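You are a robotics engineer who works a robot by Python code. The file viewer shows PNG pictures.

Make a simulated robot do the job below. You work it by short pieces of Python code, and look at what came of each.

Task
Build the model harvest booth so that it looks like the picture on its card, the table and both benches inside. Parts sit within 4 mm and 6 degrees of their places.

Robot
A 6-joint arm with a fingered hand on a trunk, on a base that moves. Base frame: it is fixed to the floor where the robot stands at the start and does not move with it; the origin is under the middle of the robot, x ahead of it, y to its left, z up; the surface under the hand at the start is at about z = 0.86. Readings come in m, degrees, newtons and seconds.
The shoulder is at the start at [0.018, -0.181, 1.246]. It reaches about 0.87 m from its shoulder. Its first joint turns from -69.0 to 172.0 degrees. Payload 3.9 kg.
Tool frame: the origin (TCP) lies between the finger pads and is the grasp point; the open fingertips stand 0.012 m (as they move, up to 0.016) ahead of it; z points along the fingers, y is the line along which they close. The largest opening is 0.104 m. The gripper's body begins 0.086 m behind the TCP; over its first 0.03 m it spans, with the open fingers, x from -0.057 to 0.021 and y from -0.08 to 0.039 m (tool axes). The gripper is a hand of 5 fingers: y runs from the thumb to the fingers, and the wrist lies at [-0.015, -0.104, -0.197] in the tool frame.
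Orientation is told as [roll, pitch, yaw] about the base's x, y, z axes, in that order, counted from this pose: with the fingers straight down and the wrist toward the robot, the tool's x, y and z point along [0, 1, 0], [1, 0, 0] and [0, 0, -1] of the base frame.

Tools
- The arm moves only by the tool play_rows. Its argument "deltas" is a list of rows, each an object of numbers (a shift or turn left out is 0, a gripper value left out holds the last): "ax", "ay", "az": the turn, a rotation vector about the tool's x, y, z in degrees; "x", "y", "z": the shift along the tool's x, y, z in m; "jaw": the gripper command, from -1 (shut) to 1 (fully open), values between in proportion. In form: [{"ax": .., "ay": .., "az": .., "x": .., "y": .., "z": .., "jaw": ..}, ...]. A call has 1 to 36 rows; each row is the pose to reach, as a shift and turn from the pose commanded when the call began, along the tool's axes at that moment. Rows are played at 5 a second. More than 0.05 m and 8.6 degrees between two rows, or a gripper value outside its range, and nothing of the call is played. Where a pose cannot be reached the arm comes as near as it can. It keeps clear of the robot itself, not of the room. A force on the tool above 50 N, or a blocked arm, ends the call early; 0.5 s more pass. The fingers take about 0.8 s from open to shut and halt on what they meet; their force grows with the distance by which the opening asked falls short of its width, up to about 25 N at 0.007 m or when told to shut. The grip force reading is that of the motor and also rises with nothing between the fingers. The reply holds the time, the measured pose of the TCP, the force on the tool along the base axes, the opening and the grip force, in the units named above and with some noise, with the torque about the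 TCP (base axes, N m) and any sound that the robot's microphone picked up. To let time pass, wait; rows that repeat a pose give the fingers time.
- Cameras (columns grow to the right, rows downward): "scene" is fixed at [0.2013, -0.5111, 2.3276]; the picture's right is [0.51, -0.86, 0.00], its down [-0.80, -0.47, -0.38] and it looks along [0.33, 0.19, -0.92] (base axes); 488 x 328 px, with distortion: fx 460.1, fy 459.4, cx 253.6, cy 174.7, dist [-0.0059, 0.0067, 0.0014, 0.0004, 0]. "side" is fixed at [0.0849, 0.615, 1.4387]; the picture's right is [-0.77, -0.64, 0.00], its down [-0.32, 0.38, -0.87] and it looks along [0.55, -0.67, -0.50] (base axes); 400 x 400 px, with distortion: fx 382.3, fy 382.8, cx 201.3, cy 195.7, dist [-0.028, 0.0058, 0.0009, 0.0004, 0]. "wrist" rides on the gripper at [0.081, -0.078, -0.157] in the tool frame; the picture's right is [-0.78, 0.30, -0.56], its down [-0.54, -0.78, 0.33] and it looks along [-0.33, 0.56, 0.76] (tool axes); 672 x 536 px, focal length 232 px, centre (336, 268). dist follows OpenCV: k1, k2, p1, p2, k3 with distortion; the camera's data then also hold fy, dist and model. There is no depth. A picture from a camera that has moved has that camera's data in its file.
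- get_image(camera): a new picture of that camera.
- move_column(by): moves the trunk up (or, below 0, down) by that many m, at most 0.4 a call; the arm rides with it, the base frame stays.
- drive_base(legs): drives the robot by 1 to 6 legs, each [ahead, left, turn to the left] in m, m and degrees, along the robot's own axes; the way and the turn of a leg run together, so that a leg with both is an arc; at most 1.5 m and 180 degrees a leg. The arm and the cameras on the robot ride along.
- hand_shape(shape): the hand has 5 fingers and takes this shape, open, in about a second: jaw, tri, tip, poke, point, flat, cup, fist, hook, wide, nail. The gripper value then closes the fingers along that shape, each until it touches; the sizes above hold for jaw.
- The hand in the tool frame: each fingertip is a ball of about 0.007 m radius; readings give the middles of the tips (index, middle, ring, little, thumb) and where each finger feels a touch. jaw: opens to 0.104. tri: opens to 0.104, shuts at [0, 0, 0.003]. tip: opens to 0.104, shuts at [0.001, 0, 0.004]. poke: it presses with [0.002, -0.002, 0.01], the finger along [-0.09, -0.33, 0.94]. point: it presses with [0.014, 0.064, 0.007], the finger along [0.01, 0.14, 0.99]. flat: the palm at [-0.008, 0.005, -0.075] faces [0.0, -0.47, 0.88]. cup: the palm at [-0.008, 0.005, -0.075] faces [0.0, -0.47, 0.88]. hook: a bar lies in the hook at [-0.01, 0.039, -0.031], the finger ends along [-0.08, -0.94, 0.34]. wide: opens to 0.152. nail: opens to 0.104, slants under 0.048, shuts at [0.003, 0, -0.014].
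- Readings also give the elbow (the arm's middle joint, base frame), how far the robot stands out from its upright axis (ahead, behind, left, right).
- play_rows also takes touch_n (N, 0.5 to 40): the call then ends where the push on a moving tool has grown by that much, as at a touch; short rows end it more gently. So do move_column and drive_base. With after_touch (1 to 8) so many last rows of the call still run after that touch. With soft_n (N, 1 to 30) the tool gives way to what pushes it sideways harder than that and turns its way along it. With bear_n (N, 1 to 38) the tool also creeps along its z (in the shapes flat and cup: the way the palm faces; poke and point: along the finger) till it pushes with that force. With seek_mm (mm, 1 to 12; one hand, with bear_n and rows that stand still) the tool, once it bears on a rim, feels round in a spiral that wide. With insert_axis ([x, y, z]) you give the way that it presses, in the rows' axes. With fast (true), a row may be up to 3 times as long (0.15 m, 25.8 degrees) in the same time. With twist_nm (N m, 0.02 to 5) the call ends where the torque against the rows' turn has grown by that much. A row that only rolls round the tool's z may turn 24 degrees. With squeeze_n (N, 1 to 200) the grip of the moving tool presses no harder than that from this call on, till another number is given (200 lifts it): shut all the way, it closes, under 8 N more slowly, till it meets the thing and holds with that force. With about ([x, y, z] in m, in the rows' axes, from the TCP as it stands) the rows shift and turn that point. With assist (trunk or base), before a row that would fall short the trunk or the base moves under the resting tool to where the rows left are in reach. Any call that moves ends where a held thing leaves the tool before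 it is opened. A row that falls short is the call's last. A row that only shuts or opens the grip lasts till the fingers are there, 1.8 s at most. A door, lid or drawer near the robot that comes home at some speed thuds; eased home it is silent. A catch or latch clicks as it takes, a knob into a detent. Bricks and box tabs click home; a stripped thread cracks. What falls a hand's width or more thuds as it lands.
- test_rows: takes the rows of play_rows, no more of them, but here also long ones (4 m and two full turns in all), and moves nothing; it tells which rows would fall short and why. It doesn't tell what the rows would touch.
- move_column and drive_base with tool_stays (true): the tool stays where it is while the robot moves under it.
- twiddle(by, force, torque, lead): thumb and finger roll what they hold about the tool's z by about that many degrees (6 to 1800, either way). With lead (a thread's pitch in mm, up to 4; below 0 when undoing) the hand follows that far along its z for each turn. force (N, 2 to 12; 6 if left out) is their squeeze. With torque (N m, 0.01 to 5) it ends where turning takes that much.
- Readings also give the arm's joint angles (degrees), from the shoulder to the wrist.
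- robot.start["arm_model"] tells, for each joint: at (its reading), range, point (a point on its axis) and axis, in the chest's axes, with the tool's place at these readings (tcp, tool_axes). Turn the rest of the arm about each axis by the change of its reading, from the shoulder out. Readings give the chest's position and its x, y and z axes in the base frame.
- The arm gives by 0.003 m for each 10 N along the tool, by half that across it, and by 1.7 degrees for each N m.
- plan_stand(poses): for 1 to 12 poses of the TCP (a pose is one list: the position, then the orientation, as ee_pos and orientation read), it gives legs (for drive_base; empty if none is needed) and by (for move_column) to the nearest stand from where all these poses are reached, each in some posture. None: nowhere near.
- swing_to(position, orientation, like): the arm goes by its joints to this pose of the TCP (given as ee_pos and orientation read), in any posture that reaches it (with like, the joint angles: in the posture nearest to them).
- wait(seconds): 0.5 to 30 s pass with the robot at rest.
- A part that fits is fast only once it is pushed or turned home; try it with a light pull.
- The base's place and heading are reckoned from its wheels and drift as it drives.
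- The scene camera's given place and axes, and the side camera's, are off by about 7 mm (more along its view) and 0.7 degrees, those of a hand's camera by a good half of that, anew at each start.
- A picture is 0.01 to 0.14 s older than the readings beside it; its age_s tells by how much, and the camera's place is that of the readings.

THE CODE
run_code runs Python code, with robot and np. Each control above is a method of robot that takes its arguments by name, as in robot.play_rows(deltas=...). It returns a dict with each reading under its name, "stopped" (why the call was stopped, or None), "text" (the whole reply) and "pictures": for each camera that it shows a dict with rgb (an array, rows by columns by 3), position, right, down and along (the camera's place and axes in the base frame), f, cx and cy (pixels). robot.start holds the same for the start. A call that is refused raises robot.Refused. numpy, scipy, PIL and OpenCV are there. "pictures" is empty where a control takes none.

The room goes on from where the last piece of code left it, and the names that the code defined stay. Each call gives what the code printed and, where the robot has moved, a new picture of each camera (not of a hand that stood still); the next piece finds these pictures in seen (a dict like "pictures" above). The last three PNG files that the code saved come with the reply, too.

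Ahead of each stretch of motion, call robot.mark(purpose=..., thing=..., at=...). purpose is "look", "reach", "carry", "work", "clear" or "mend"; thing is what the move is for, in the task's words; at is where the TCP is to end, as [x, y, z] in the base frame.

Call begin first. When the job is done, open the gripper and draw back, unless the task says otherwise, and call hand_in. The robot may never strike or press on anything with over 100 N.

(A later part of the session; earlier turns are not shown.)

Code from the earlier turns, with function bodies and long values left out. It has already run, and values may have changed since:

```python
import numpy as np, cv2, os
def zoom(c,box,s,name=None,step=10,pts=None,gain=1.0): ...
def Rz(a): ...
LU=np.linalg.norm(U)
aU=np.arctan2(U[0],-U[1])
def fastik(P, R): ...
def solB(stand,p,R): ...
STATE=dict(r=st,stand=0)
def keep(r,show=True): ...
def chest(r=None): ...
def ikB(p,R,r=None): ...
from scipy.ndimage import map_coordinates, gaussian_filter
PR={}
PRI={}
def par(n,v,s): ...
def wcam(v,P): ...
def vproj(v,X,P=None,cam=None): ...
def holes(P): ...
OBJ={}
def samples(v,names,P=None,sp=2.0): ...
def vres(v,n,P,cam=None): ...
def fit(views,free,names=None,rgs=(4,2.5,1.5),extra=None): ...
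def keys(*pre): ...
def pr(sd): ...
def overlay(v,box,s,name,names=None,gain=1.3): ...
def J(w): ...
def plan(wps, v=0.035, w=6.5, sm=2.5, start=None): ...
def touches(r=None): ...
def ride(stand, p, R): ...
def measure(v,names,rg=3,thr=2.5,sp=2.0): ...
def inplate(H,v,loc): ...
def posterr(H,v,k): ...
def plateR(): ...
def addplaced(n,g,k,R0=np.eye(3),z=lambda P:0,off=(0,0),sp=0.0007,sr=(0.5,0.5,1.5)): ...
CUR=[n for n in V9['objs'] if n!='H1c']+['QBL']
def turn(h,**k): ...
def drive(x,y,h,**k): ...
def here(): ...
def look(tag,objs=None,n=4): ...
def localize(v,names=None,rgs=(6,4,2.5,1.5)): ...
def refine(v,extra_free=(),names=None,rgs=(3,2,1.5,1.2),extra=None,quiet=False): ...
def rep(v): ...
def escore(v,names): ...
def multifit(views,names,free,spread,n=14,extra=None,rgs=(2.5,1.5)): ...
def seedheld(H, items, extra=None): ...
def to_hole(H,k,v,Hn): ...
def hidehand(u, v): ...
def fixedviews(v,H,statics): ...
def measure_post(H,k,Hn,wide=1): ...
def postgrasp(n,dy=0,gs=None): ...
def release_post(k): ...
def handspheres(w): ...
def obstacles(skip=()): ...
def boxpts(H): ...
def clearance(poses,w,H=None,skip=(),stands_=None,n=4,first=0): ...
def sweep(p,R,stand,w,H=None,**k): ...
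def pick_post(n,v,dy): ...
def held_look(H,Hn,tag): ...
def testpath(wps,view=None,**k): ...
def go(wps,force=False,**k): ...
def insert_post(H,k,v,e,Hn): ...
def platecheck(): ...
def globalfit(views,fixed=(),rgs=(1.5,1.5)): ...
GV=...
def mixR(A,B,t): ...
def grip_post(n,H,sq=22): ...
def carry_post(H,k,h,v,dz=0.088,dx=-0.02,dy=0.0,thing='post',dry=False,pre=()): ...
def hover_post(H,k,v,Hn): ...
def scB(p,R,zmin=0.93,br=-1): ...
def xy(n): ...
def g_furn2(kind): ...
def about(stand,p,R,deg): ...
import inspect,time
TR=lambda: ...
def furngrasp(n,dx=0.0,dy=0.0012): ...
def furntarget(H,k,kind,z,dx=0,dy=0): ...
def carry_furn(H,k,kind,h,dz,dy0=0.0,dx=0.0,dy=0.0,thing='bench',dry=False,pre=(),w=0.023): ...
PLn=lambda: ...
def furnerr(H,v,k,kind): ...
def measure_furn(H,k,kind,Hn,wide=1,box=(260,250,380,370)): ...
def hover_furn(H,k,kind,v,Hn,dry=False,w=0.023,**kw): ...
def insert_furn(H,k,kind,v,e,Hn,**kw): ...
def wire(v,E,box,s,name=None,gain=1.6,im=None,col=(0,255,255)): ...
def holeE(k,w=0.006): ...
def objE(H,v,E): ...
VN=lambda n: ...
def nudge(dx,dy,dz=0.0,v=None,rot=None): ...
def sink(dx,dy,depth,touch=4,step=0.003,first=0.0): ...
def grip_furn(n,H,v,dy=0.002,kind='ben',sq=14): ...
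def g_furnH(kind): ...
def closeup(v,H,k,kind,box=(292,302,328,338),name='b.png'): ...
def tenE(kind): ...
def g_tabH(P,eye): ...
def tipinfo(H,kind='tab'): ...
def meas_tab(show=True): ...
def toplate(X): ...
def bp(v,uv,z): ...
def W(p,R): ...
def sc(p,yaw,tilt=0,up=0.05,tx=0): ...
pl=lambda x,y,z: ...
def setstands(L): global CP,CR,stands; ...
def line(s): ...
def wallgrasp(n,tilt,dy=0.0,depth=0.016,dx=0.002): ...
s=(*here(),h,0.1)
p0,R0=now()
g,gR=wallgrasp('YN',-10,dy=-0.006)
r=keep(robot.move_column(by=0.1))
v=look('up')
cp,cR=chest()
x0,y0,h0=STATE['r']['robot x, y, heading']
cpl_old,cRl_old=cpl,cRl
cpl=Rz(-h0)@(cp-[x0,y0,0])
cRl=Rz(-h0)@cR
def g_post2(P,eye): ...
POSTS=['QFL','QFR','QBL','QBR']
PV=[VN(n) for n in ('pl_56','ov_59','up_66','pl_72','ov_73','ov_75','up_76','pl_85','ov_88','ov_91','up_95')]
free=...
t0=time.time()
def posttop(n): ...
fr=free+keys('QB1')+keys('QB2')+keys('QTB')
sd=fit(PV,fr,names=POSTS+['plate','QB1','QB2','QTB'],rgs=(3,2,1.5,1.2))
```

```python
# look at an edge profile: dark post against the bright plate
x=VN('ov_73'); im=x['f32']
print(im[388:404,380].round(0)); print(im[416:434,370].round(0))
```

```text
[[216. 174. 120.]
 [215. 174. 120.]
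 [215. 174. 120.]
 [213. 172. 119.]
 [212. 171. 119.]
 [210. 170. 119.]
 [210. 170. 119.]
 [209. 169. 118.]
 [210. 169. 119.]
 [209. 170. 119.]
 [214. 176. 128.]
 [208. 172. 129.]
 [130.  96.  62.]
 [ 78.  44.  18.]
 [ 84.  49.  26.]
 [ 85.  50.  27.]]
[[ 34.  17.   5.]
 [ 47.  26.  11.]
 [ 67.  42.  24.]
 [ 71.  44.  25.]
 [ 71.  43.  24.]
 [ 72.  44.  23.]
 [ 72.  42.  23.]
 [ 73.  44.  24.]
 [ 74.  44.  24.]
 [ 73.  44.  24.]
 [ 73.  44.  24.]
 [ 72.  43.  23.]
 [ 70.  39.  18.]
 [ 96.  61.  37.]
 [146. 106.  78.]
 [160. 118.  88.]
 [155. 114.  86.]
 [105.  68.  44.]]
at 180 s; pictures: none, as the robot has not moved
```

```python
GAM=[1.0]
def _measure(v,names,rg=3,thr=2.5,sp=2.0):
    chrom='sm' in v and v.get('sm') is v.get('gr')
    if 'sm' not in v: v['sm']=gaussian_filter(np.sqrt(v.get('f32',v['rgb']).astype(np.float32)*255),(0.5,0.5,0))
    if v.get('lg')!=GAM[0]: v['lin']=gaussian_filter((v.get('f32',v['rgb']).astype(np.float32)/255)**GAM[0],(0.5,0.5,0)); v['lg']=GAM[0]
    Sm=samples(v,names,sp=sp); M={}
    ks=np.arange(-rg-2,rg+2.01,0.25)
    for n,s in Sm.items():
        if len(s['u'])==0: continue
        nr=np.c_[-s['d'][:,1],s['d'][:,0]]
        G=s['u'][:,None,None]+nr[:,None,None]*ks[None,:,None,None]+s['d'][:,None,None]*np.array([-1,0,1.])[None,None,:,None]
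        def grad(img):
            I=np.stack([map_coordinates(img[...,c],[G[...,1],G[...,0]],order=1,mode='nearest').mean(2) for c in range(3)],-1)
            return gaussian_filter(np.linalg.norm(I[:,4:]-I[:,:-4],axis=-1)/np.sqrt(3),(0,1))
        g=grad(v['sm']); kk=ks[2:-2]
        pk=(g[:,1:-1]>=g[:,:-2])&(g[:,1:-1]>g[:,2:])&(np.abs(kk[1:-1])<=rg+0.26)
        sc=np.where(pk,g[:,1:-1]*np.exp(-0.5*(kk[1:-1]/(0.6*rg))**2),0); j=sc.argmax(1)+1; i=np.arange(len(j)); b0=g[i,j]
        if not chrom:
            g=grad(v['lin'])
            for _ in range(3):
                j=np.clip(j+np.where((g[i,j+1]>g[i,j])&(g[i,j+1]>=g[i,j-1]),1,np.where(g[i,j-1]>g[i,j],-1,0)),1,len(kk)-2)
        a,b,c=g[i,j-1],g[i,j],g[i,j+1]; off=kk[j]+np.clip(0.25*0.5*(a-c)/np.minimum(a-2*b+c,-1e-9),-0.2,0.2)
        ok=(sc.max(1)>0)&(b0>thr)
        du=s['u'][:,None]-s['u'][None]; near=(np.abs((du*nr[:,None]).sum(-1))<1.8)&(np.abs((du*s['d'][:,None]).sum(-1))<1.5)&(np.abs(s['d']@s['d'].T)>0.95)&(s['ei'][:,None]!=s['ei'][None])
        w=np.minimum(1,b0/12)**0.5*np.where(near.any(1),0.35,1)
        M[n]=dict(ei=s['ei'][ok],t=s['t'][ok],m=(s['u']+nr*off[:,None])[ok],n=nr[ok],w=w[ok])
    v.setdefault('M',{}).update(M); return M
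PRI['post.w']=(0.022,0.002)
NM=POSTS+['plate','QB1','QB2','QTB']; base_=dict(PR); res_={}
fr2=fr+['ben.L','ben.W','plate.hw']
for gm in (0.5,1.0,1.5,2.2):
    GAM[0]=gm; PR.update(base_); sd=fit(PV,fr2,names=NM,rgs=(2,1.5,1.2,1.2))
    rr=np.concatenate([vres(x,n,PR) for x in PV for n in NM if n in x['objs'] and n in x['M'] and len(x['M'][n]['ei'])])
    print(gm,'med res %.3f'%np.median(np.abs(rr)),{k:round(PR[k]*1e3,2) for k in ('post.w','post.gt','post.c','post.L','QFR.z','QBR.z','QB2.z','QBR.x','QBR.y','QFL.z','plate.Lx','plate.Ly','plate.hw','plate.hx','plate.hy','ben.L','ben.W','wrist.f','wrist.z')}); res_[gm]=dict(PR)
```

```text
0.5 med res 0.150 {'post.w': np.float64(21.25), 'post.gt': np.float64(5.38), 'post.c': np.float64(12.15), 'post.L': np.float64(120.33), 'QFR.z': np.float64(1.1), 'QBR.z': np.float64(2.0), 'QB2.z': np.float64(0.69), 'QBR.x': np.float64(-1.25), 'QBR.y': np.float64(0.61), 'QFL.z': np.float64(-0.34), 'plate.Lx': np.float64(210.74), 'plate.Ly': np.float64(280.05), 'plate.hw': np.float64(11.82), 'plate.hx': np.float64(159.91), 'plate.hy': np.float64(229.97), 'ben.L': np.float64(88.61), 'ben.W': np.float64(23.42), 'wrist.f': np.float64(-3.17), 'wrist.z': np.float64(-3.96)}
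1.0 med res 0.145 {'post.w': np.float64(21.36), 'post.gt': np.float64(5.43), 'post.c': np.float64(12.13), 'post.L': np.float64(120.38), 'QFR.z': np.float64(1.1), 'QBR.z': np.float64(2.0), 'QB2.z': np.float64(0.64), 'QBR.x': np.float64(-1.25), 'QBR.y': np.float64(0.51), 'QFL.z': np.float64(-0.27), 'plate.Lx': np.float64(210.65), 'plate.Ly': np.float64(280.12), 'plate.hw': np.float64(12.07), 'plate.hx': np.float64(159.91), 'plate.hy': np.float64(229.92), 'ben.L': np.float64(88.85), 'ben.W': np.float64(23.56), 'wrist.f': np.float64(-2.87), 'wrist.z': np.float64(-4.2)}
1.5 med res 0.146 {'post.w': np.float64(21.44), 'post.gt': np.float64(5.47), 'post.c': np.float64(12.07), 'post.L': np.float64(120.4), 'QFR.z': np.float64(1.1), 'QBR.z': np.float64(1.94), 'QB2.z': np.float64(0.61), 'QBR.x': np.float64(-1.24), 'QBR.y': np.float64(0.45), 'QFL.z': np.float64(-0.19), 'plate.Lx': np.float64(210.52), 'plate.Ly': np.float64(280.13), 'plate.hw': np.float64(12.26), 'plate.hx': np.float64(159.91), 'plate.hy': np.float64(229.88), 'ben.L': np.float64(89.04), 'ben.W': np.float64(23.65), 'wrist.f': np.float64(-2.62), 'wrist.z': np.float64(-4.36)}
2.2 med res 0.149 {'post.w': np.float64(21.53), 'post.gt': np.float64(5.55), 'post.c': np.float64(12.03), 'post.L': np.float64(120.37), 'QFR.z': np.float64(1.11), 'QBR.z': np.float64(1.85), 'QB2.z': np.float64(0.43), 'QBR.x': np.float64(-1.23), 'QBR.y': np.float64(0.42), 'QFL.z': np.float64(-0.02), 'plate.Lx': np.float64(210.33), 'plate.Ly': np.float64(280.06), 'plate.hw': np.float64(12.44), 'plate.hx': np.float64(159.9), 'plate.hy': np.float64(229.85), 'ben.L': np.float64(89.17), 'ben.W': np.float64(23.64), 'wrist.f': np.float64(-2.43), 'wrist.z': np.float64(-4.47)}
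at 180 s; pictures: none, as the robot has not moved
```

```python
GAM[0]=1.3; PR.update(res_[1.5])
class FS(float): pass
par('lens.k',0,0.01); par('lens.cx',0,1.5); par('lens.cy',0,1.5); par('lens.a',0,0.004)
_wcam0=wcam; _vproj0=vproj
def wcam(v,P):
    o,R,fs=_wcam0(v,P)
    if v['cam']=='wrist': fs=FS(fs); fs.L=(P['lens.k'],P['lens.cx'],P['lens.cy'],P['lens.a'])
    return o,R,fs
def vproj(v,X,P=None,cam=None):
    cam=cam or wcam(v,P or PR)
    if v['cam']!='wrist': return _vproj0(v,X,P,cam)
    o,R,fs=cam; k,cx,cy,a=fs.L; Y=(np.asarray(X,float)-o)@R.T; zz=np.maximum(Y[...,2],1e-3); x=Y[...,0]/zz; y=Y[...,1]/zz; g=1+k*np.minimum(x*x+y*y,4)
    return np.stack([v['f']*fs*g*x+v['cx']-0.5+cx,v['f']*fs*g*(1+a)*y+v['cy']-0.5+cy],-1)
def medres(): return np.median(np.abs(np.concatenate([vres(x,n,PR) for x in PV for n in NM if n in x['objs'] and n in x['M'] and len(x['M'][n]['ei'])])))
sd=fit(PV,fr2+['lens.k','lens.cx','lens.cy','lens.a'],names=NM,rgs=(2,1.5,1.2,1.2))
print('med %.3f'%medres(),{k:round(float(PR[k]),4) for k in PR if k[:4]=='lens'}); pr({k:s_ for k,s_ in sd.items() if k[:2]!='v_'})
for n in POSTS: print(n,((posttop(n)-[*holes(PR)[n[1:]],0])*1e3).round(2))
zoom(VN('ov_91'),(300,460,380,536),12,'a.png',gain=2); zoom(VN('ov_75'),(340,385,410,445),14,'b.png',gain=2); zoom(VN('ov_75'),(165,300,235,345),14,'c.png',gain=2)
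```

```text
med 0.147 {'lens.k': -0.0007, 'lens.cx': -0.6716, 'lens.cy': -0.0775, 'lens.a': -0.0031}
QFL.x -0.42±0.13; QFL.y 0.50±0.28; QFL.z -0.19±0.17; QFL.rx 0.00±0.15; QFL.ry -0.14±0.10; QFL.rz -0.23±0.23; QFR.x -0.34±0.13; QFR.y 0.44±0.12; QFR.z 1.11±0.14; QFR.rx -0.18±0.07; QFR.ry -0.12±0.09; QFR.rz 0.44±0.06; QBL.x -0.31±0.21; QBL.y -0.07±0.23; QBL.z 0.15±0.19; QBL.rx 0.07±0.22; QBL.ry -0.53±0.17; QBL.rz 0.22±0.29; QBR.x -1.18±0.14; QBR.y 0.34±0.12; QBR.z 1.85±0.16; QBR.rx -0.28±0.06; QBR.ry -0.31±0.11; QBR.rz -0.71±0.09; post.w 21.41±0.03; post.gt 5.54±0.03; post.c 12.01±0.04; post.L 120.26±0.16; post.pw 8.06±0.05; wrist.x 2.35±0.80; wrist.rx 0.07±0.11; wrist.y -3.40±0.35; wrist.ry 0.10±0.11; wrist.z -3.66±0.75; wrist.rz -0.01±0.10; wrist.f -1.56±1.15; plate.hx 159.91±0.18; plate.hy 229.96±0.18; plate.Lx 210.55±0.22; plate.Ly 280.45±0.30; plate.m 66.05±0.09; QB1.x -0.63±0.13; QB1.y 0.12±0.12; QB1.z 0.30±0.16; QB1.rx 0.25±0.29; QB1.ry 0.21±0.28; QB1.rz 0.10±0.18; QB2.x -0.84±0.14; QB2.y 0.08±0.08; QB2.z 0.56±0.25; QB2.rx 0.21±0.41; QB2.ry -0.53±0.31; QB2.rz 0.58±0.07; QTB.x -0.04±0.25; QTB.y 0.14±0.20; QTB.z -0.05±0.37; QTB.rx 0.11±0.47; QTB.ry 0.13±0.45; QTB.rz -1.06±0.30; ben.L 88.91±0.20; ben.W 23.65±0.07; plate.hw 12.19±0.04; lens.k -0.71±0.45; lens.cx -671.64±338.59; lens.cy -77.50±301.98; lens.a -3.11±1.07
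QFL [ -0.72   0.49 120.06]
QFR [ -0.6    0.82 121.37]
QBL [ -1.43  -0.23 120.4 ]
QBR [ -1.82   0.94 122.11]
at 180 s; pictures: a.png, b.png, c.png
```

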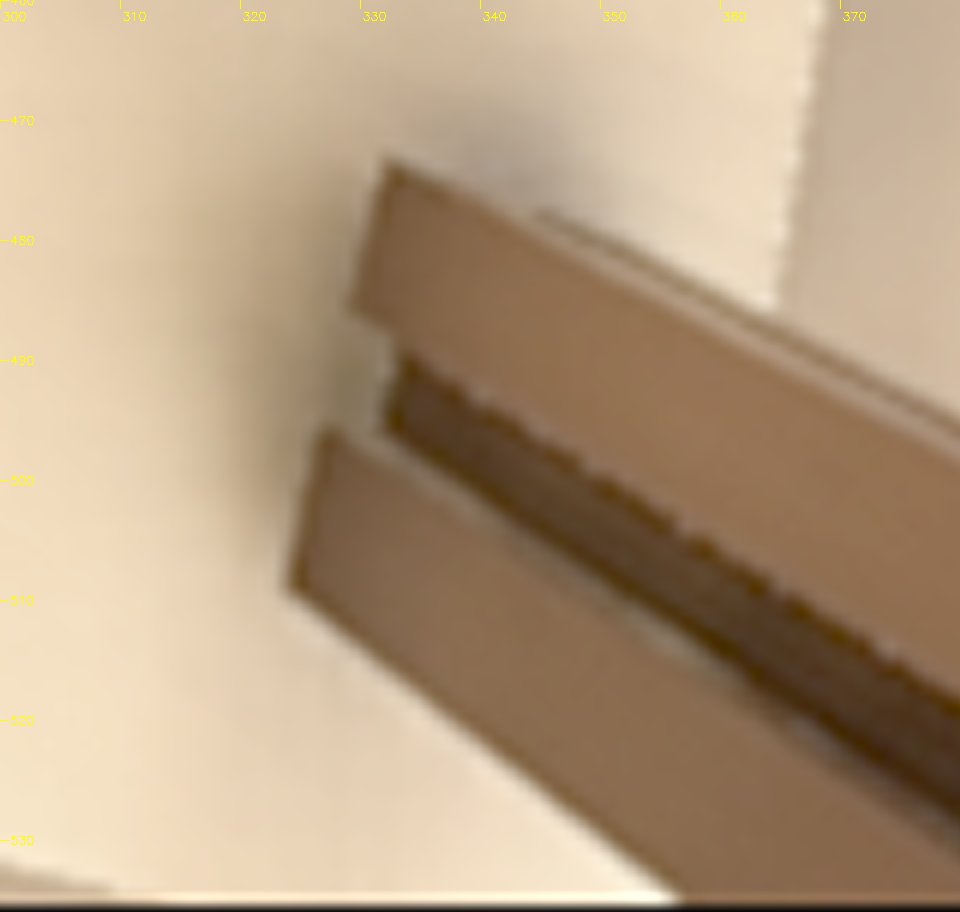

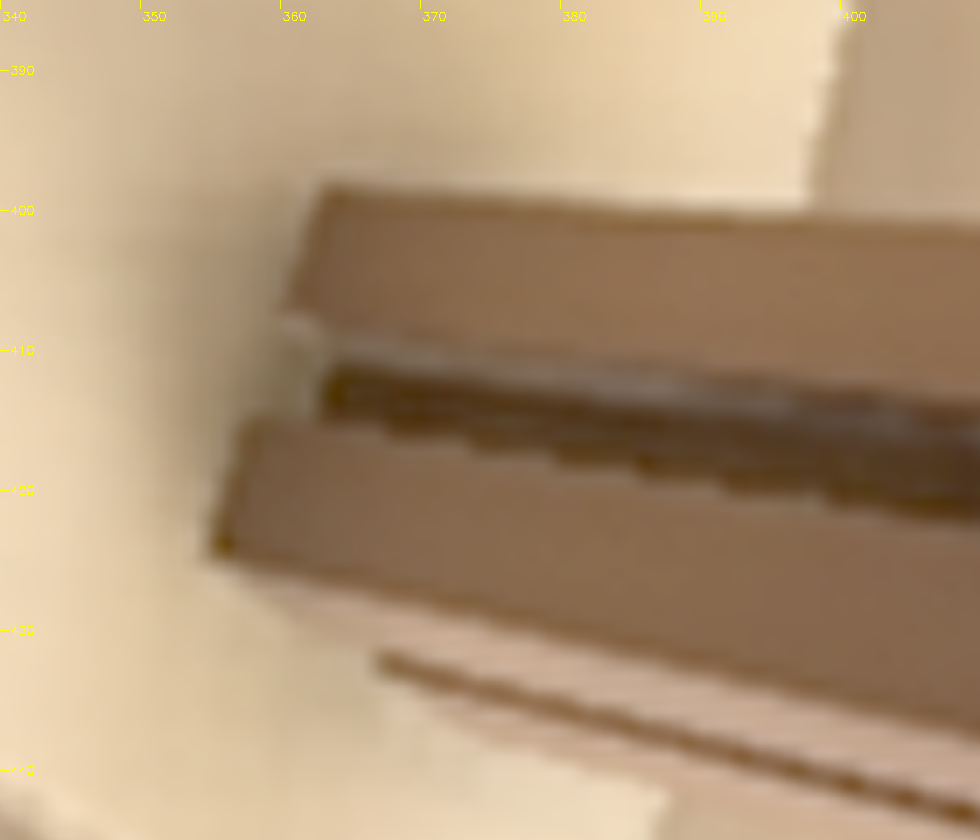

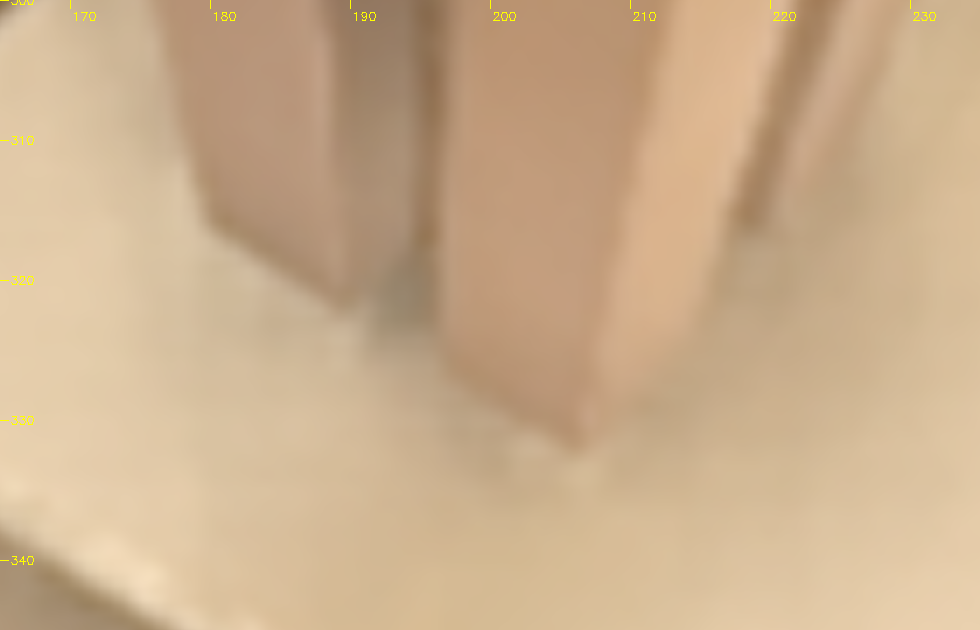

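```python
for k in ('lens.k','lens.cx','lens.cy','lens.a'): PR[k]=0
par('post.wt',0.021,0.002); par('post.gl',0.0045,0.001); par('post.d',0.025,0.02); PR['post.w']=0.022
def g_post3(P,eye):
    w=P['post.w']/2;wt=P['post.wt']/2;g=P['post.gt']/2;gl=P['post.gl']/2;c=P['post.c']/2;L=P['post.L'];D=L-P['post.d'];tl=P['post.tl'];r=P['post.pw']/2;pl=P['post.pl'];E=[];B=[]
    for sx in(-1,1):
        for sy in(-1,1):
            x0,x1=sorted((sx*gl,sx*w));y0,y1=sorted((sy*gl,sy*w)); B.append((x0,x1,y0,y1,0,D))
            x0,x1=sorted((sx*g,sx*wt));y0,y1=sorted((sy*g,sy*wt)); B.append((x0,x1,y0,y1,D,L))
            q=[(sx*g,sy*c),(sx*g,sy*wt),(sx*wt,sy*wt),(sx*wt,sy*g),(sx*c,sy*g)]; b=[0,(sx*gl,sy*w),(sx*w,sy*w),(sx*w,sy*gl)]
            E+=[[(*b[2],0),(*b[2],D)],[(*b[2],D),(*q[2],L)]]+[[(*q[i],L),(*q[i+1],L)] for i in range(4)]+[[(*b[i],0),(*b[i+1],0)] for i in (1,2)]
    E+=[[(s*c,-g,L),(s*c,g,L)] for s in(-1,1)]+[[(-g,s*c,L),(g,s*c,L)] for s in(-1,1)]
    B+=[(-c,c,-c,c,-tl,L),(-r*.8,r*.8,-r*.8,r*.8,L,L+pl)]
    n=np.array([-eye[1],eye[0]]);n=n/np.linalg.norm(n)*r*1.15
    E+=[[(*(s*n/1.15),L+0.001),(*(s*n/1.15),L+pl-0.003)] for s in(-1,1)]
    return E,B
for n in POSTS: OBJ[n]['g']=g_post3; PR[n+'.z']=0; PR[n+'.x']=0; PR[n+'.y']=0
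sd=fit(PV,fr2+['post.wt','post.d'],names=NM,rgs=(2.5,2,1.5,1.2,1.2))
print('med %.3f'%medres()); pr({k:s_ for k,s_ in sd.items() if k[:2]!='v_'})
for n in POSTS: print(n,((posttop(n)-[*holes(PR)[n[1:]],0])*1e3).round(2))
for x in PV: rep(x)
```

```text
med 0.145
QFL.x -0.38±0.14; QFL.y 0.45±0.29; QFL.z -0.25±0.15; QFL.rx 0.01±0.15; QFL.ry 0.05±0.06; QFL.rz -0.27±0.24; QFR.x -0.35±0.13; QFR.y 0.59±0.12; QFR.z 1.14±0.14; QFR.rx -0.14±0.05; QFR.ry 0.08±0.05; QFR.rz 0.37±0.06; QBL.x -0.26±0.21; QBL.y -0.15±0.23; QBL.z 0.12±0.19; QBL.rx 0.07±0.22; QBL.ry -0.36±0.15; QBL.rz 0.24±0.30; QBR.x -1.26±0.14; QBR.y 0.53±0.12; QBR.z 2.01±0.15; QBR.rx -0.25±0.05; QBR.ry -0.14±0.08; QBR.rz -0.73±0.09; post.w 21.41±0.03; post.gt 5.45±0.03; post.c 12.02±0.04; post.L 120.38±0.14; post.pw 8.09±0.04; wrist.x 1.50±0.72; wrist.rx 0.04±0.09; wrist.y -3.41±0.35; wrist.ry 0.13±0.11; wrist.z -4.19±0.69; wrist.rz 0.02±0.10; wrist.f -2.64±0.72; plate.hx 159.90±0.18; plate.hy 229.92±0.18; plate.Lx 210.48±0.22; plate.Ly 280.01±0.28; plate.m 65.96±0.08; QB1.x -0.58±0.13; QB1.y 0.10±0.12; QB1.z 0.37±0.15; QB1.rx 0.25±0.29; QB1.ry 0.16±0.28; QB1.rz 0.09±0.18; QB2.x -0.65±0.14; QB2.y 0.07±0.08; QB2.z 0.58±0.25; QB2.rx 0.22±0.41; QB2.ry -0.49±0.32; QB2.rz 0.60±0.07; QTB.x 0.10±0.24; QTB.y 0.10±0.20; QTB.z -0.04±0.37; QTB.rx 0.11±0.47; QTB.ry 0.11±0.45; QTB.rz -1.05±0.30; ben.L 88.78±0.20; ben.W 23.62±0.07; plate.hw 12.19±0.04; post.wt 21.34±0.04; post.d 6.77±8.81
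QFL [ -0.27   0.42 120.13]
QFR [ -0.18   0.88 121.51]
QBL [ -1.01  -0.31 120.5 ]
QBR [ -1.55   1.06 122.38]
   res TB:90/0.37 B2:79/0.58 tray:274/0.31 HB2:84/0.76 QFL:67/0.07 QFR:66/0.13 QBR:11/0.20 plate:166/0.08
   res HB3:79/0.53 QFL:194/0.18 QFR:8/0.02 plate:167/0.08
   res QFL:67/0.10 QBL:9/0.51 plate:164/0.05 QB1:134/0.20
   res TB:73/0.33 tray:273/0.49 HC2:62/0.41 QFL:72/0.07 QFR:73/0.12 QBR:111/0.24 plate:177/0.08 QB1:69/0.30
   res HC3:61/0.45 QFL:167/0.18 QFR:219/0.16 QBL:89/0.08 QBR:146/0.09 plate:154/0.18 QB1:75/0.18
   res QFL:185/0.21 QFR:262/0.21 QBL:116/0.09 QBR:134/0.15 plate:145/0.24 QB1:82/0.16
   res QFL:72/0.11 QFR:89/0.21 QBL:35/0.13 QBR:140/0.17 plate:203/0.07 QB1:122/0.43 QB2:152/0.24
   res tray:281/0.52 HT2:59/0.63 QFL:71/0.06 QFR:99/0.29 QBR:133/0.32 plate:179/0.08 QB1:25/0.28 QB2:140/0.17
   res QFL:122/0.06 QFR:233/0.33 QBL:22/0.24 QBR:154/0.15 plate:155/0.11 QB1:50/0.20 QB2:205/0.22
   res QFL:136/0.10 QFR:251/0.26 QBL:38/0.10 QBR:135/0.15 plate:141/0.12 QB1:69/0.24 QB2:216/0.21
   res QFL:67/0.08 QFR:102/0.26 QBL:37/0.14 QBR:125/0.16 plate:192/0.09 QB1:89/0.16 QB2:140/0.19 QTB:144/0.28
at 180 s; pictures: none, as the robot has not moved
```

```python
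for n in POSTS: OBJ[n]['g']=g_post2
h=75; s=(*here(),h); g,gR=wallgrasp('YN',-10,dy=-0.006); cp_,cR_=ride(s,g+[-0.06,-0.03,0.11],gR)
wps=[(cp_,cR_)]
st_,out=plan(wps,w=8); a=clearance(out,0.05); b=sweep(cp_,cR_,s,0.03); print(solB(s,g,gR)); assert min(a,b)>0.02
robot.mark(purpose='reach',thing='near yellow wall',at=g.tolist())
r=go(wps,w=8,jaw=[(0,J(0.068)),(0.7,J(0.026)),(1,J(0.026))])
v=look('rot'); refine(v,names=NM,quiet=False,rgs=(5,3,2,1.5)); PV.append(v); GV.append(v); vrot=v
for a in 'xyz': PRI[v['nz']+'.r'+a]=(0,0.35); PRI[v['nz']+'.'+a]=(0,0.002)
overlay(v,(0,100,440,536),2.5,'a.png')
turn(h); v=look('preYN'); localize(v,[n for n in CUR if n[0] in 'YQ' or n in('tray','BW','plate')])
overlay(v,(100,130,500,536),2.7,'b.png')
```

```text
clear: hand-QBR 58mm@12, hand-QBL 95mm@0, hand-QFR 100mm@4, hand-QFL 106mm@0
   base gap 0.037   clear: hand-QBR 60mm@0, hand-QBL 61mm@10, hand-YN 85mm@21, hand-YF 115mm@21
None
rows 17 err 0.0001 sv 0.055 margin 14 maxdq 9 elbowz 1.120 W1z 1.246 qend [  35.   29.   83.   -9. -101.   42.]
  t 184.1 stop:  F [0.6, -0.2, -1.2] w 0.0265 gf 0.0 miss [2.7 1.1 1.9] [0.22 0.18 0.24] []
rot_96 dp [-1.1 -2.  -0.4] dr [-0.02 -0.27  0.02]
   res QFR:135/0.11 QBL:14/0.33 QBR:89/0.42 plate:126/0.09 QB1:205/0.33 QB2:161/0.40 QTB:270/0.14
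stopped: None | clock=186.5 ee_pos=[0.7276, -0.1134, 1.0841] orient=[-10.0, 0.1, 12.9] ft_for=[0.2, 0.0, -0.3] torque=[0.04, 0.0, 0.02] grippe=0.0265 grasp_=0.0 joint=[34.7, 29.1, 0.0, 83.8, -9.7, -102.2, 41.5] robot=[0.0931, -0.4441, 74.6]
st16.x 0.15±1.06; st16.y 12.41±1.02; st16.h 1.21±0.10; v_preYN_97.z -0.70±0.18
   res plate:158/0.12 YN:176/0.41 YF:169/0.31 BW:123/0.39 tray:92/0.37 QBL:98/0.18 QBR:105/0.39 QFL:131/0.27 QB1:106/0.16 QB2:36/0.39 QTB:131/0.24
at 186 s; pictures: scene, wrist, side, a.png, b.png
```

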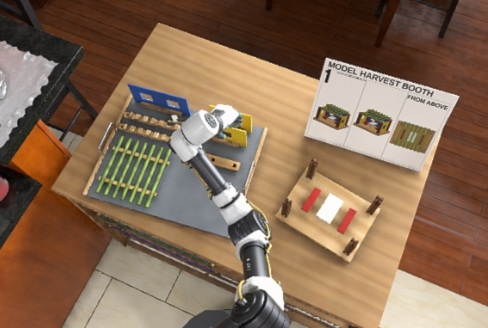

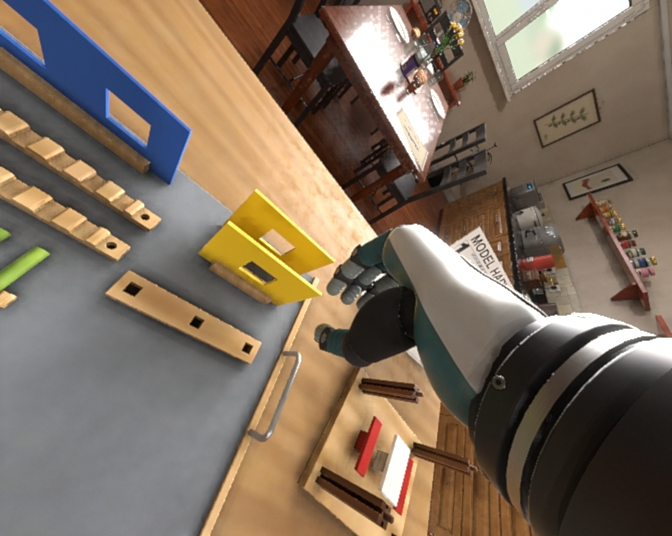

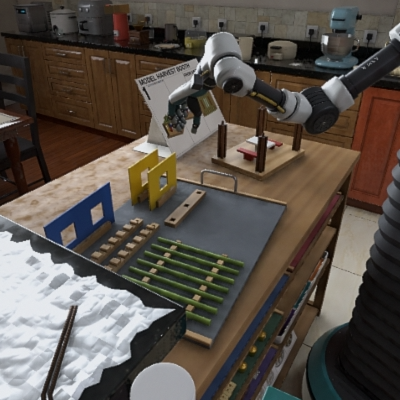

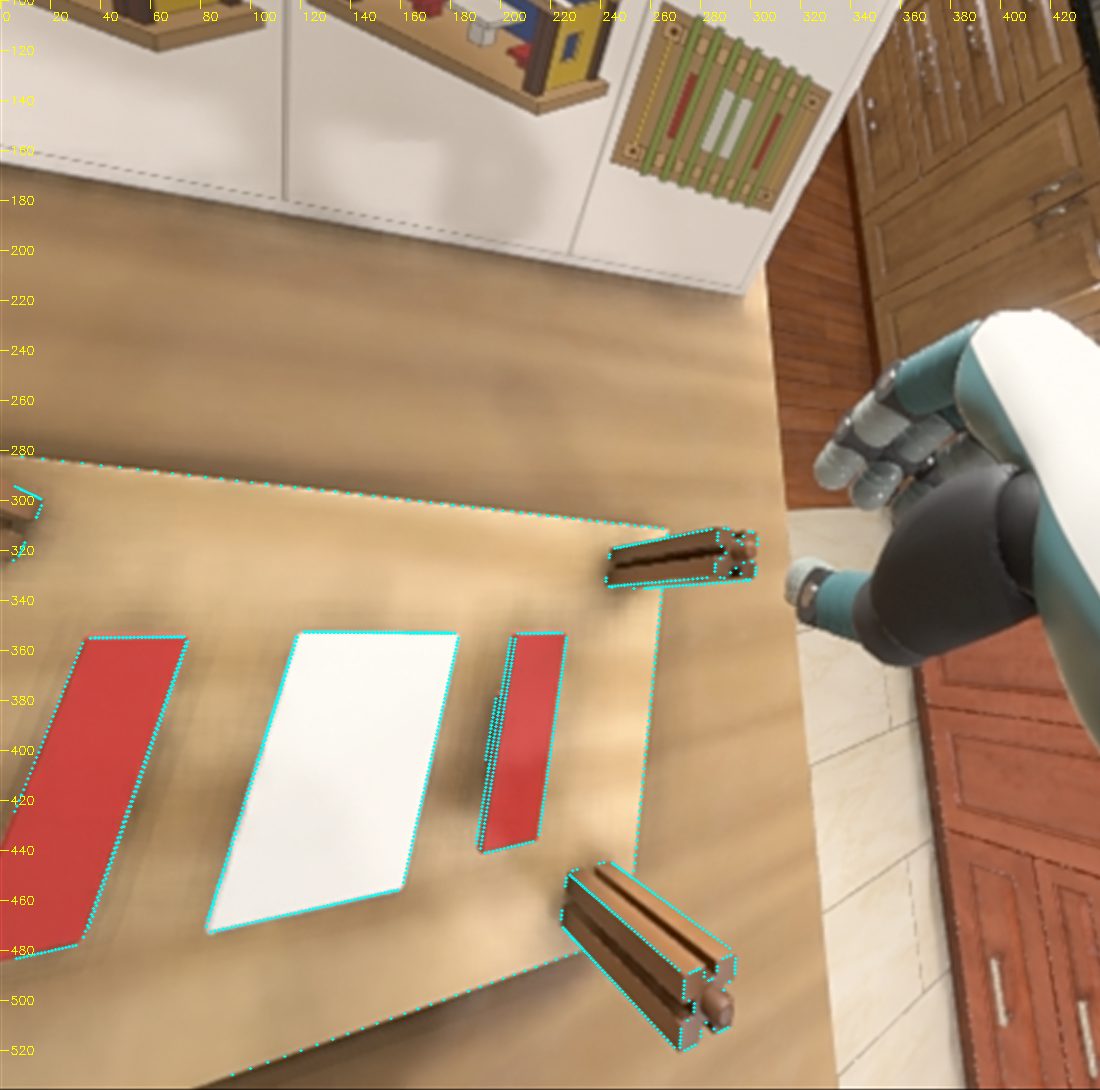

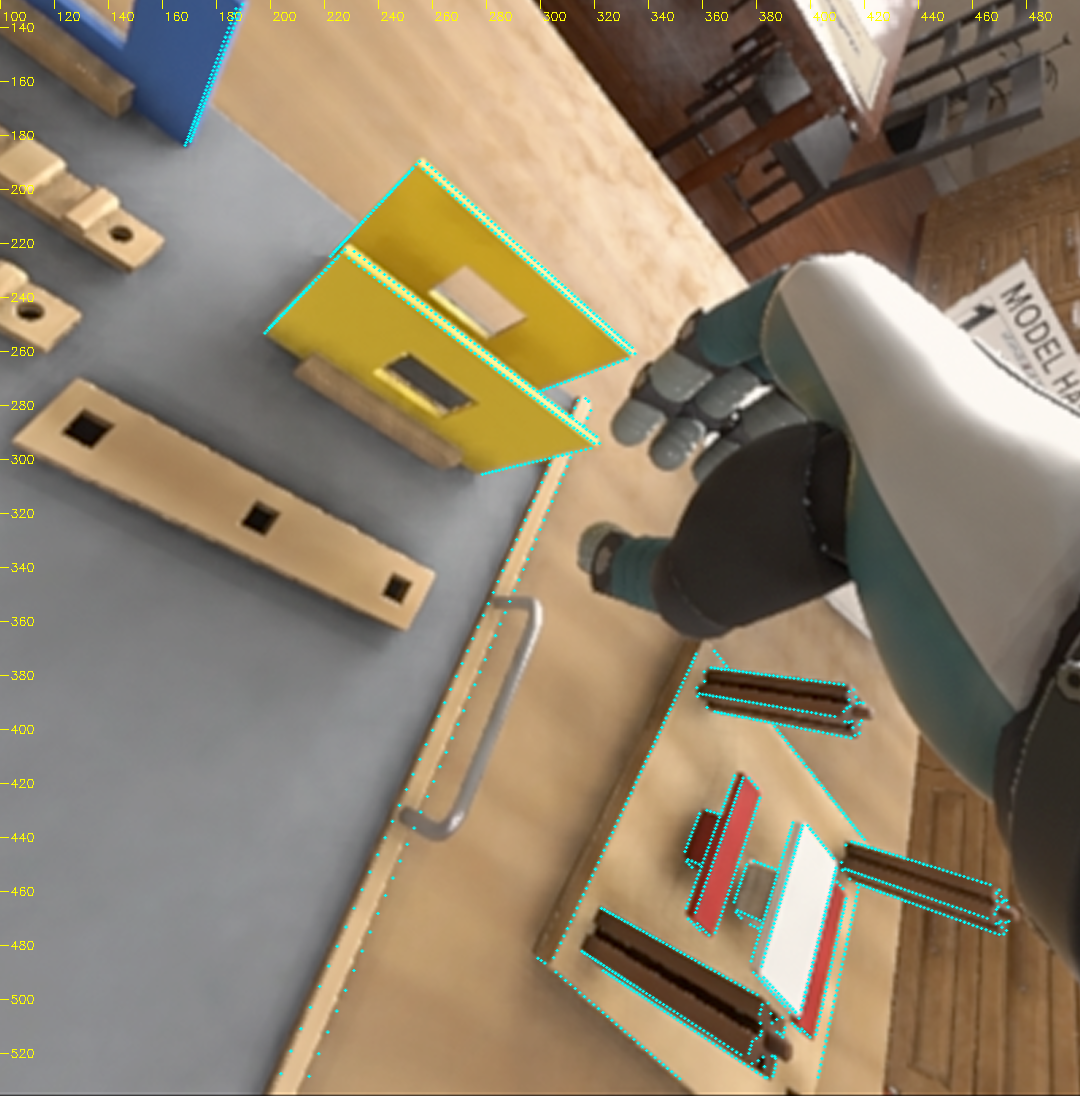

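```python
PV.append(v); GV.append(v)
for a in 'xyz': PRI[v['nz']+'.r'+a]=(0,0.35); PRI[v['nz']+'.'+a]=(0,0.002)
fr2=sorted(set(fr2+keys(vrot['nz'])+keys(v['nz'])))
sd=fit(PV,fr2,names=NM,rgs=(2,1.5,1.2)); print('med %.3f'%medres())
for n in POSTS: print(n,((posttop(n)-[*holes(PR)[n[1:]],0])*1e3).round(2),round(PR[n+'.z']*1e3,2))
pr({k:sd[k] for k in keys('wrist')}); rep(v); rep(vrot)
zoom(vrot,(0,0,340,200),3.5,'a.png',step=0); zoom(v,(180,170,350,320),7,'b.png',gain=1.2)
g,gR=wallgrasp('YN',-10,dy=-0.006); print(ikB(g,gR),ikB(g+[0,0,0.05],gR)); testpath([(g+[0,0,0.04],gR),(g,gR)])
```

```text
med 0.152
QFL [ -0.18   0.67 120.16] -0.18
QFR [ -0.09   0.86 121.53] 1.19
QBL [ -0.55   0.21 120.34] -0.01
QBR [ -1.     1.04 122.02] 1.67
wrist.x 1.18±0.65; wrist.rx 0.03±0.09; wrist.y -3.41±0.34; wrist.ry 0.18±0.10; wrist.z -4.30±0.63; wrist.rz 0.03±0.09; wrist.f -2.91±0.55
   res YN:176/0.44 YF:169/0.40 BW:123/0.65 tray:92/0.59 QFL:117/0.19 QBL:97/0.14 QBR:103/0.38 plate:158/0.09 QB1:104/0.16 QB2:35/0.34 QTB:130/0.17
   res QFR:133/0.10 QBL:14/0.11 QBR:87/0.20 plate:126/0.09 QB1:205/0.33 QB2:154/0.29 QTB:270/0.12
None (array([-63.9586,  -0.046 ,   0.    ,  75.7737, -89.9049, -36.5942, 144.4374]), np.float64(0.05068667488317496), np.float64(2.041446789005569))
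rows 7 err 0.0001 sv 0.064 margin 15 maxdq 9 elbowz 1.128 W1z 1.135 qend [ 42.  26.  49. -14. -74.  46.]
   test: every row is in reach
at 186 s; pictures: scene, wrist, side, a.png, b.png
```

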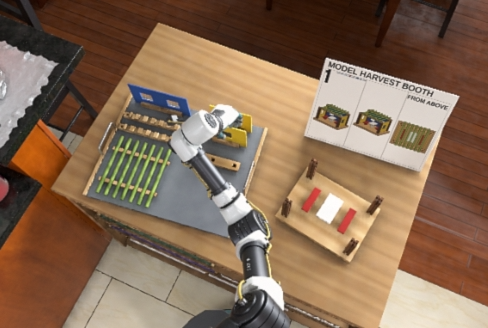

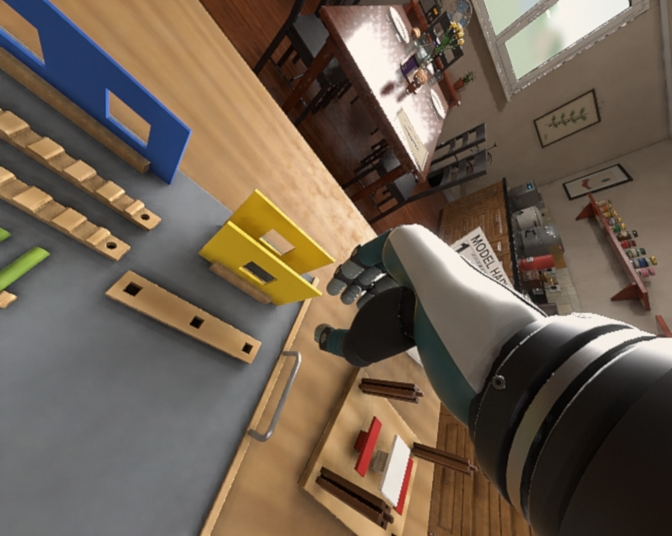

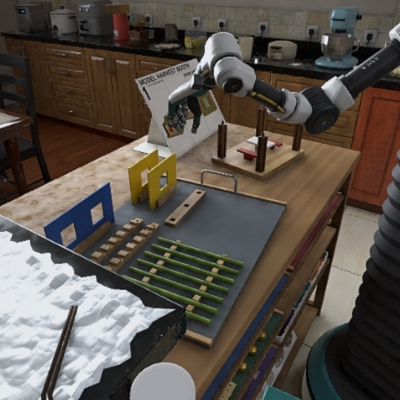

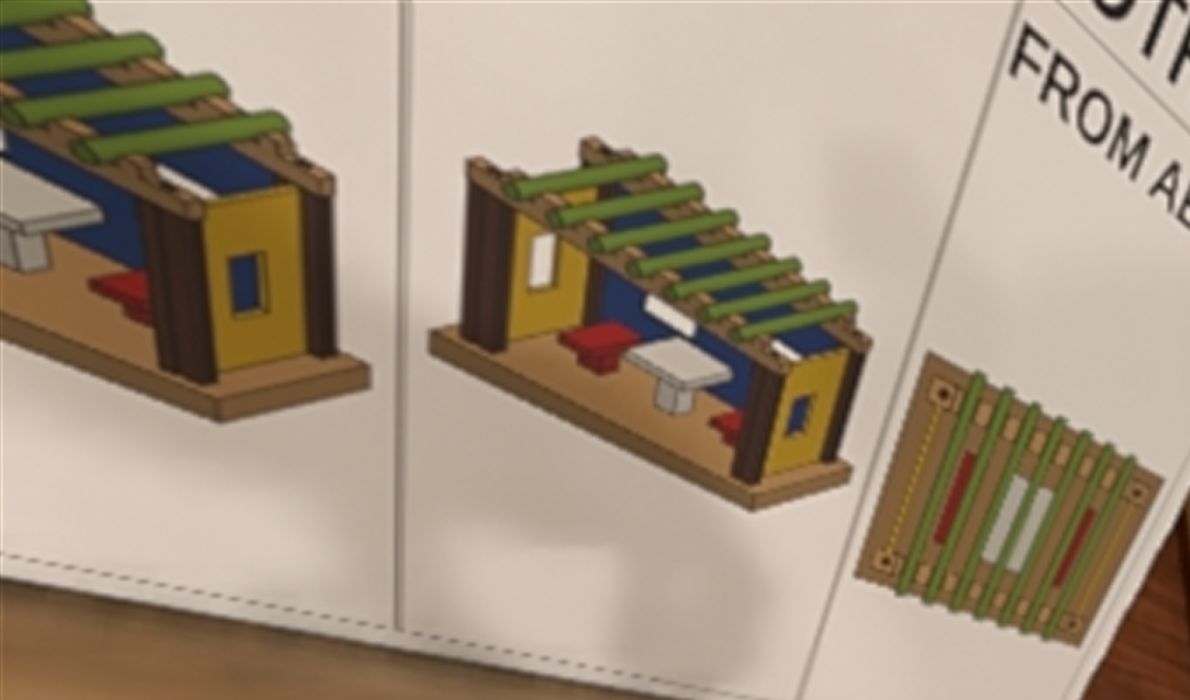

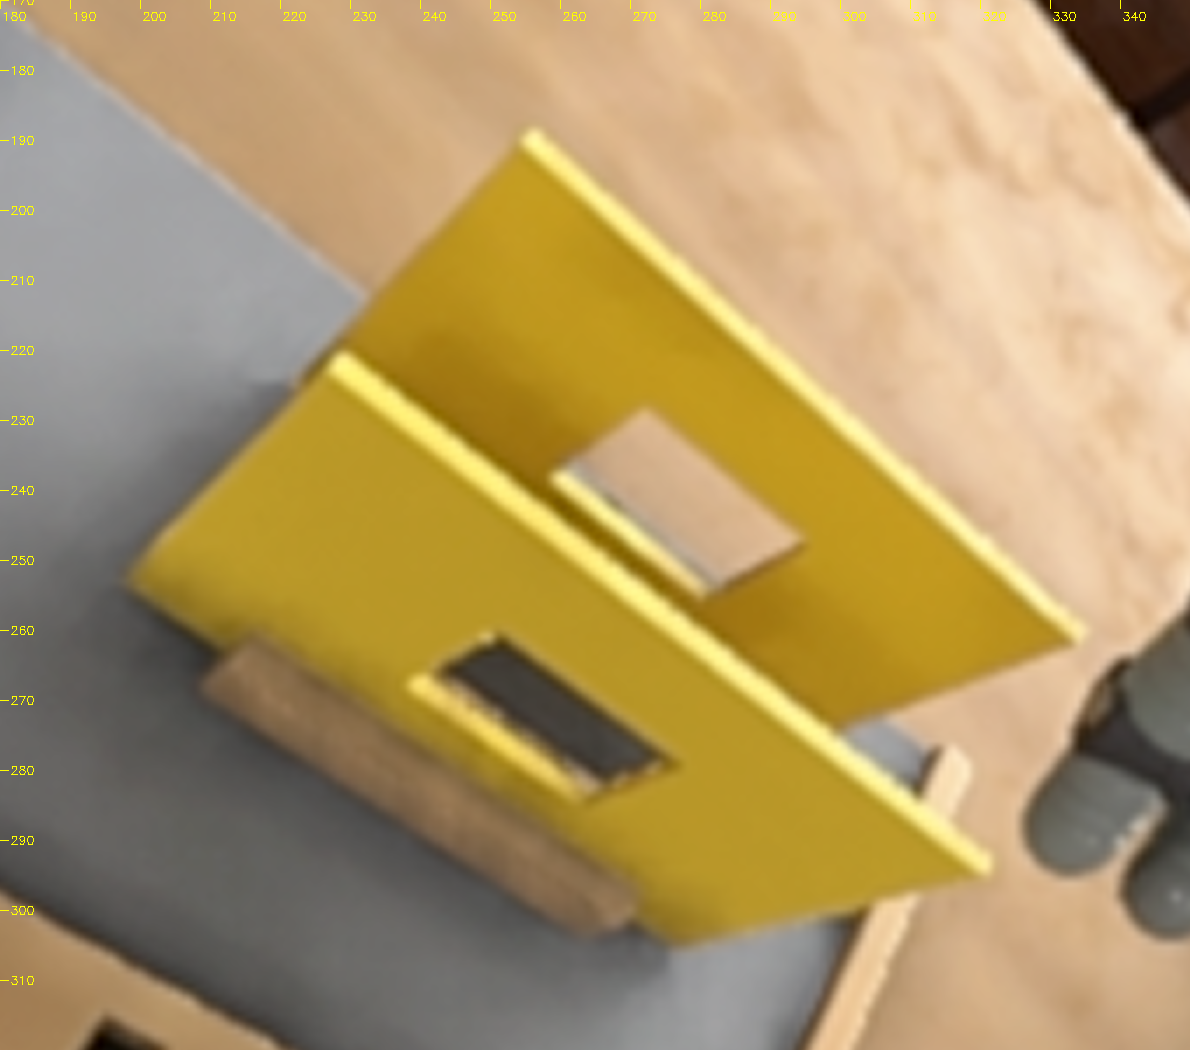

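```python
import dis,types
U=np.array([LU*np.sin(aU),-LU*np.cos(aU)])
print(ikB(g,gR))
def gl(code):
    s=set(i.argval for i in dis.get_instructions(code) if i.opname in('LOAD_GLOBAL','LOAD_NAME'))
    for c in code.co_consts:
        if isinstance(c,types.CodeType): s|=gl(c)
    return s
use={}
for n,f in list(globals().items()):
    if isinstance(f,types.FunctionType) and f.__globals__ is globals():
        for k in gl(f.__code__):
            if k in globals() and not isinstance(globals()[k],(types.FunctionType,types.ModuleType,type)): use.setdefault(k,[]).append(n)
print({k:(v_[:3]) for k,v_ in use.items()})
G2=dict(globals()); fastik=types.FunctionType(fastik.__code__,G2,'fastik')
```

```text
(array([ 41.6571,  25.5983,   0.    ,  49.318 , -14.2556, -74.1575,  45.7529]), np.float64(0.06368397496523465), np.float64(40.84248561977921))
{'robot': ['grab', 'drive', 'now'], 'obs': ['res'], 'hs': ['res'], 'cams0': ['res'], 'names': ['res'], 'R00': ['rpy2R', 'R2rpy'], 'PT0': ['fk', 'bfk', 'f'], 'idx': ['fk', 'ik', 'margin'], 'JP': ['fk', 'bfk', 'f'], 'RT0': ['fk', 'bfk', 'f'], 'q_at': ['fk', 'bfk', 'f'], 'JA': ['fk', 'bfk', 'f'], 'JR': ['ik', 'margin', 'ikall'], 'rng': ['ikall', 'sols', 'multifit'], 'cpl': ['tochest', 'world_pts', 'search'], 'cRl': ['tochest', 'world_pts', 'search'], 'A6': ['fastik'], 'LU': ['fastik'], 'Cx': ['fastik'], 'aF': ['fastik'], 'U': ['fastik'], 'aU': ['fastik'], 'Sx': ['fastik'], 'LF': ['fastik'], 'W2t': ['fastik', 'world_pts', 'scB'], 'a7t': ['fastik'], 'q7s': ['fastik'], 'stands': ['score', 'best', 'link'], 'CP': ['score', 'solset', 'scB'], 'CR': ['score', 'solset', 'scB'], 'SC': ['pair'], 'LK': ['pair2'], 'YS': ['mp'], 'shp': ['mp'], 'HS': ['mp'], 'LOG': ['keep', 'snap'], 'STATE': ['keep', 'cur', 'snap'], 'VIEWS': ['snap', 'VN'], 'st': ['snap'],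 'MP_': ['toolpose', '_wcam0'], 'MR_': ['toolpose', '_wcam0'], 'PR': ['par', 'addstand', 'vproj'], 'PRI': ['par', 'solve', 'look'], 'OBJ': ['c', 'addobj', 'geom'], 'WT': ['measure'], 'PTS': ['ptres'], 'TILT': ['postgrasp'], 'GS': ['postgrasp', 'grip_post', 'held_look'], 'LY': ['clone'], 'GAM': ['_measure'], 'CUR': ['look', 'pick_post', 'grip_post'], 'NV': ['look', 'fixedviews', 'platecheck'], 'HS_': ['grip_post'], 'GV': ['carry_post', 'carry_furn', 'grip_furn'], 'EXTRA': ['obstacles'], 'v': ['platecheck'], 'FT': ['furngrasp'], 'PV': ['medres'], 'NM': ['medres']}
at 186 s; pictures: none, as the robot has not moved
```

```python
def onplane(v,uv,n,ax=0,off=0):
    p,R=OBJ[n]['pose'](PR,v); o,Rc,fs=wcam(v,PR); out=[]
    for a,b in np.array(uv,float).reshape(-1,2):
        d=R.T@Rc.T@np.array([(a-v['cx']+.5)/(v['f']*fs),(b-v['cy']+.5)/(v['f']*fs),1]); oo=R.T@(o-p); out.append(oo+d*(off-oo[ax])/d[ax])
    return np.array(out)
print((onplane(v,[(250.5,260),(277,279),(238,267.5),(263.5,284.5),(197.5,253),(276.5,305.5),(227,223),(321,295),(216,260.5),(272,298)],'YN',0,-0.002)*1e3).round(1))
zoom(v,(0,0,200,190),5.5,'a.png',gain=1.4); zoom(v,(0,90,180,280),6,'b.png',gain=1.0)
```

```text
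[[ -2.   24.   82.6]
 [ -2.  -19.2  82.4]
 [ -2.   24.1  41.8]
 [ -2.  -19.4  42.5]
 [ -2.   73.8   5.4]
 [ -2.  -70.8   0.8]
 [ -2.   73.4 120.9]
 [ -2.  -71.3 119.6]
 [ -2.   50.1  19.5]
 [ -2.  -50.8  17.4]]
at 186 s; pictures: a.png, b.png
```

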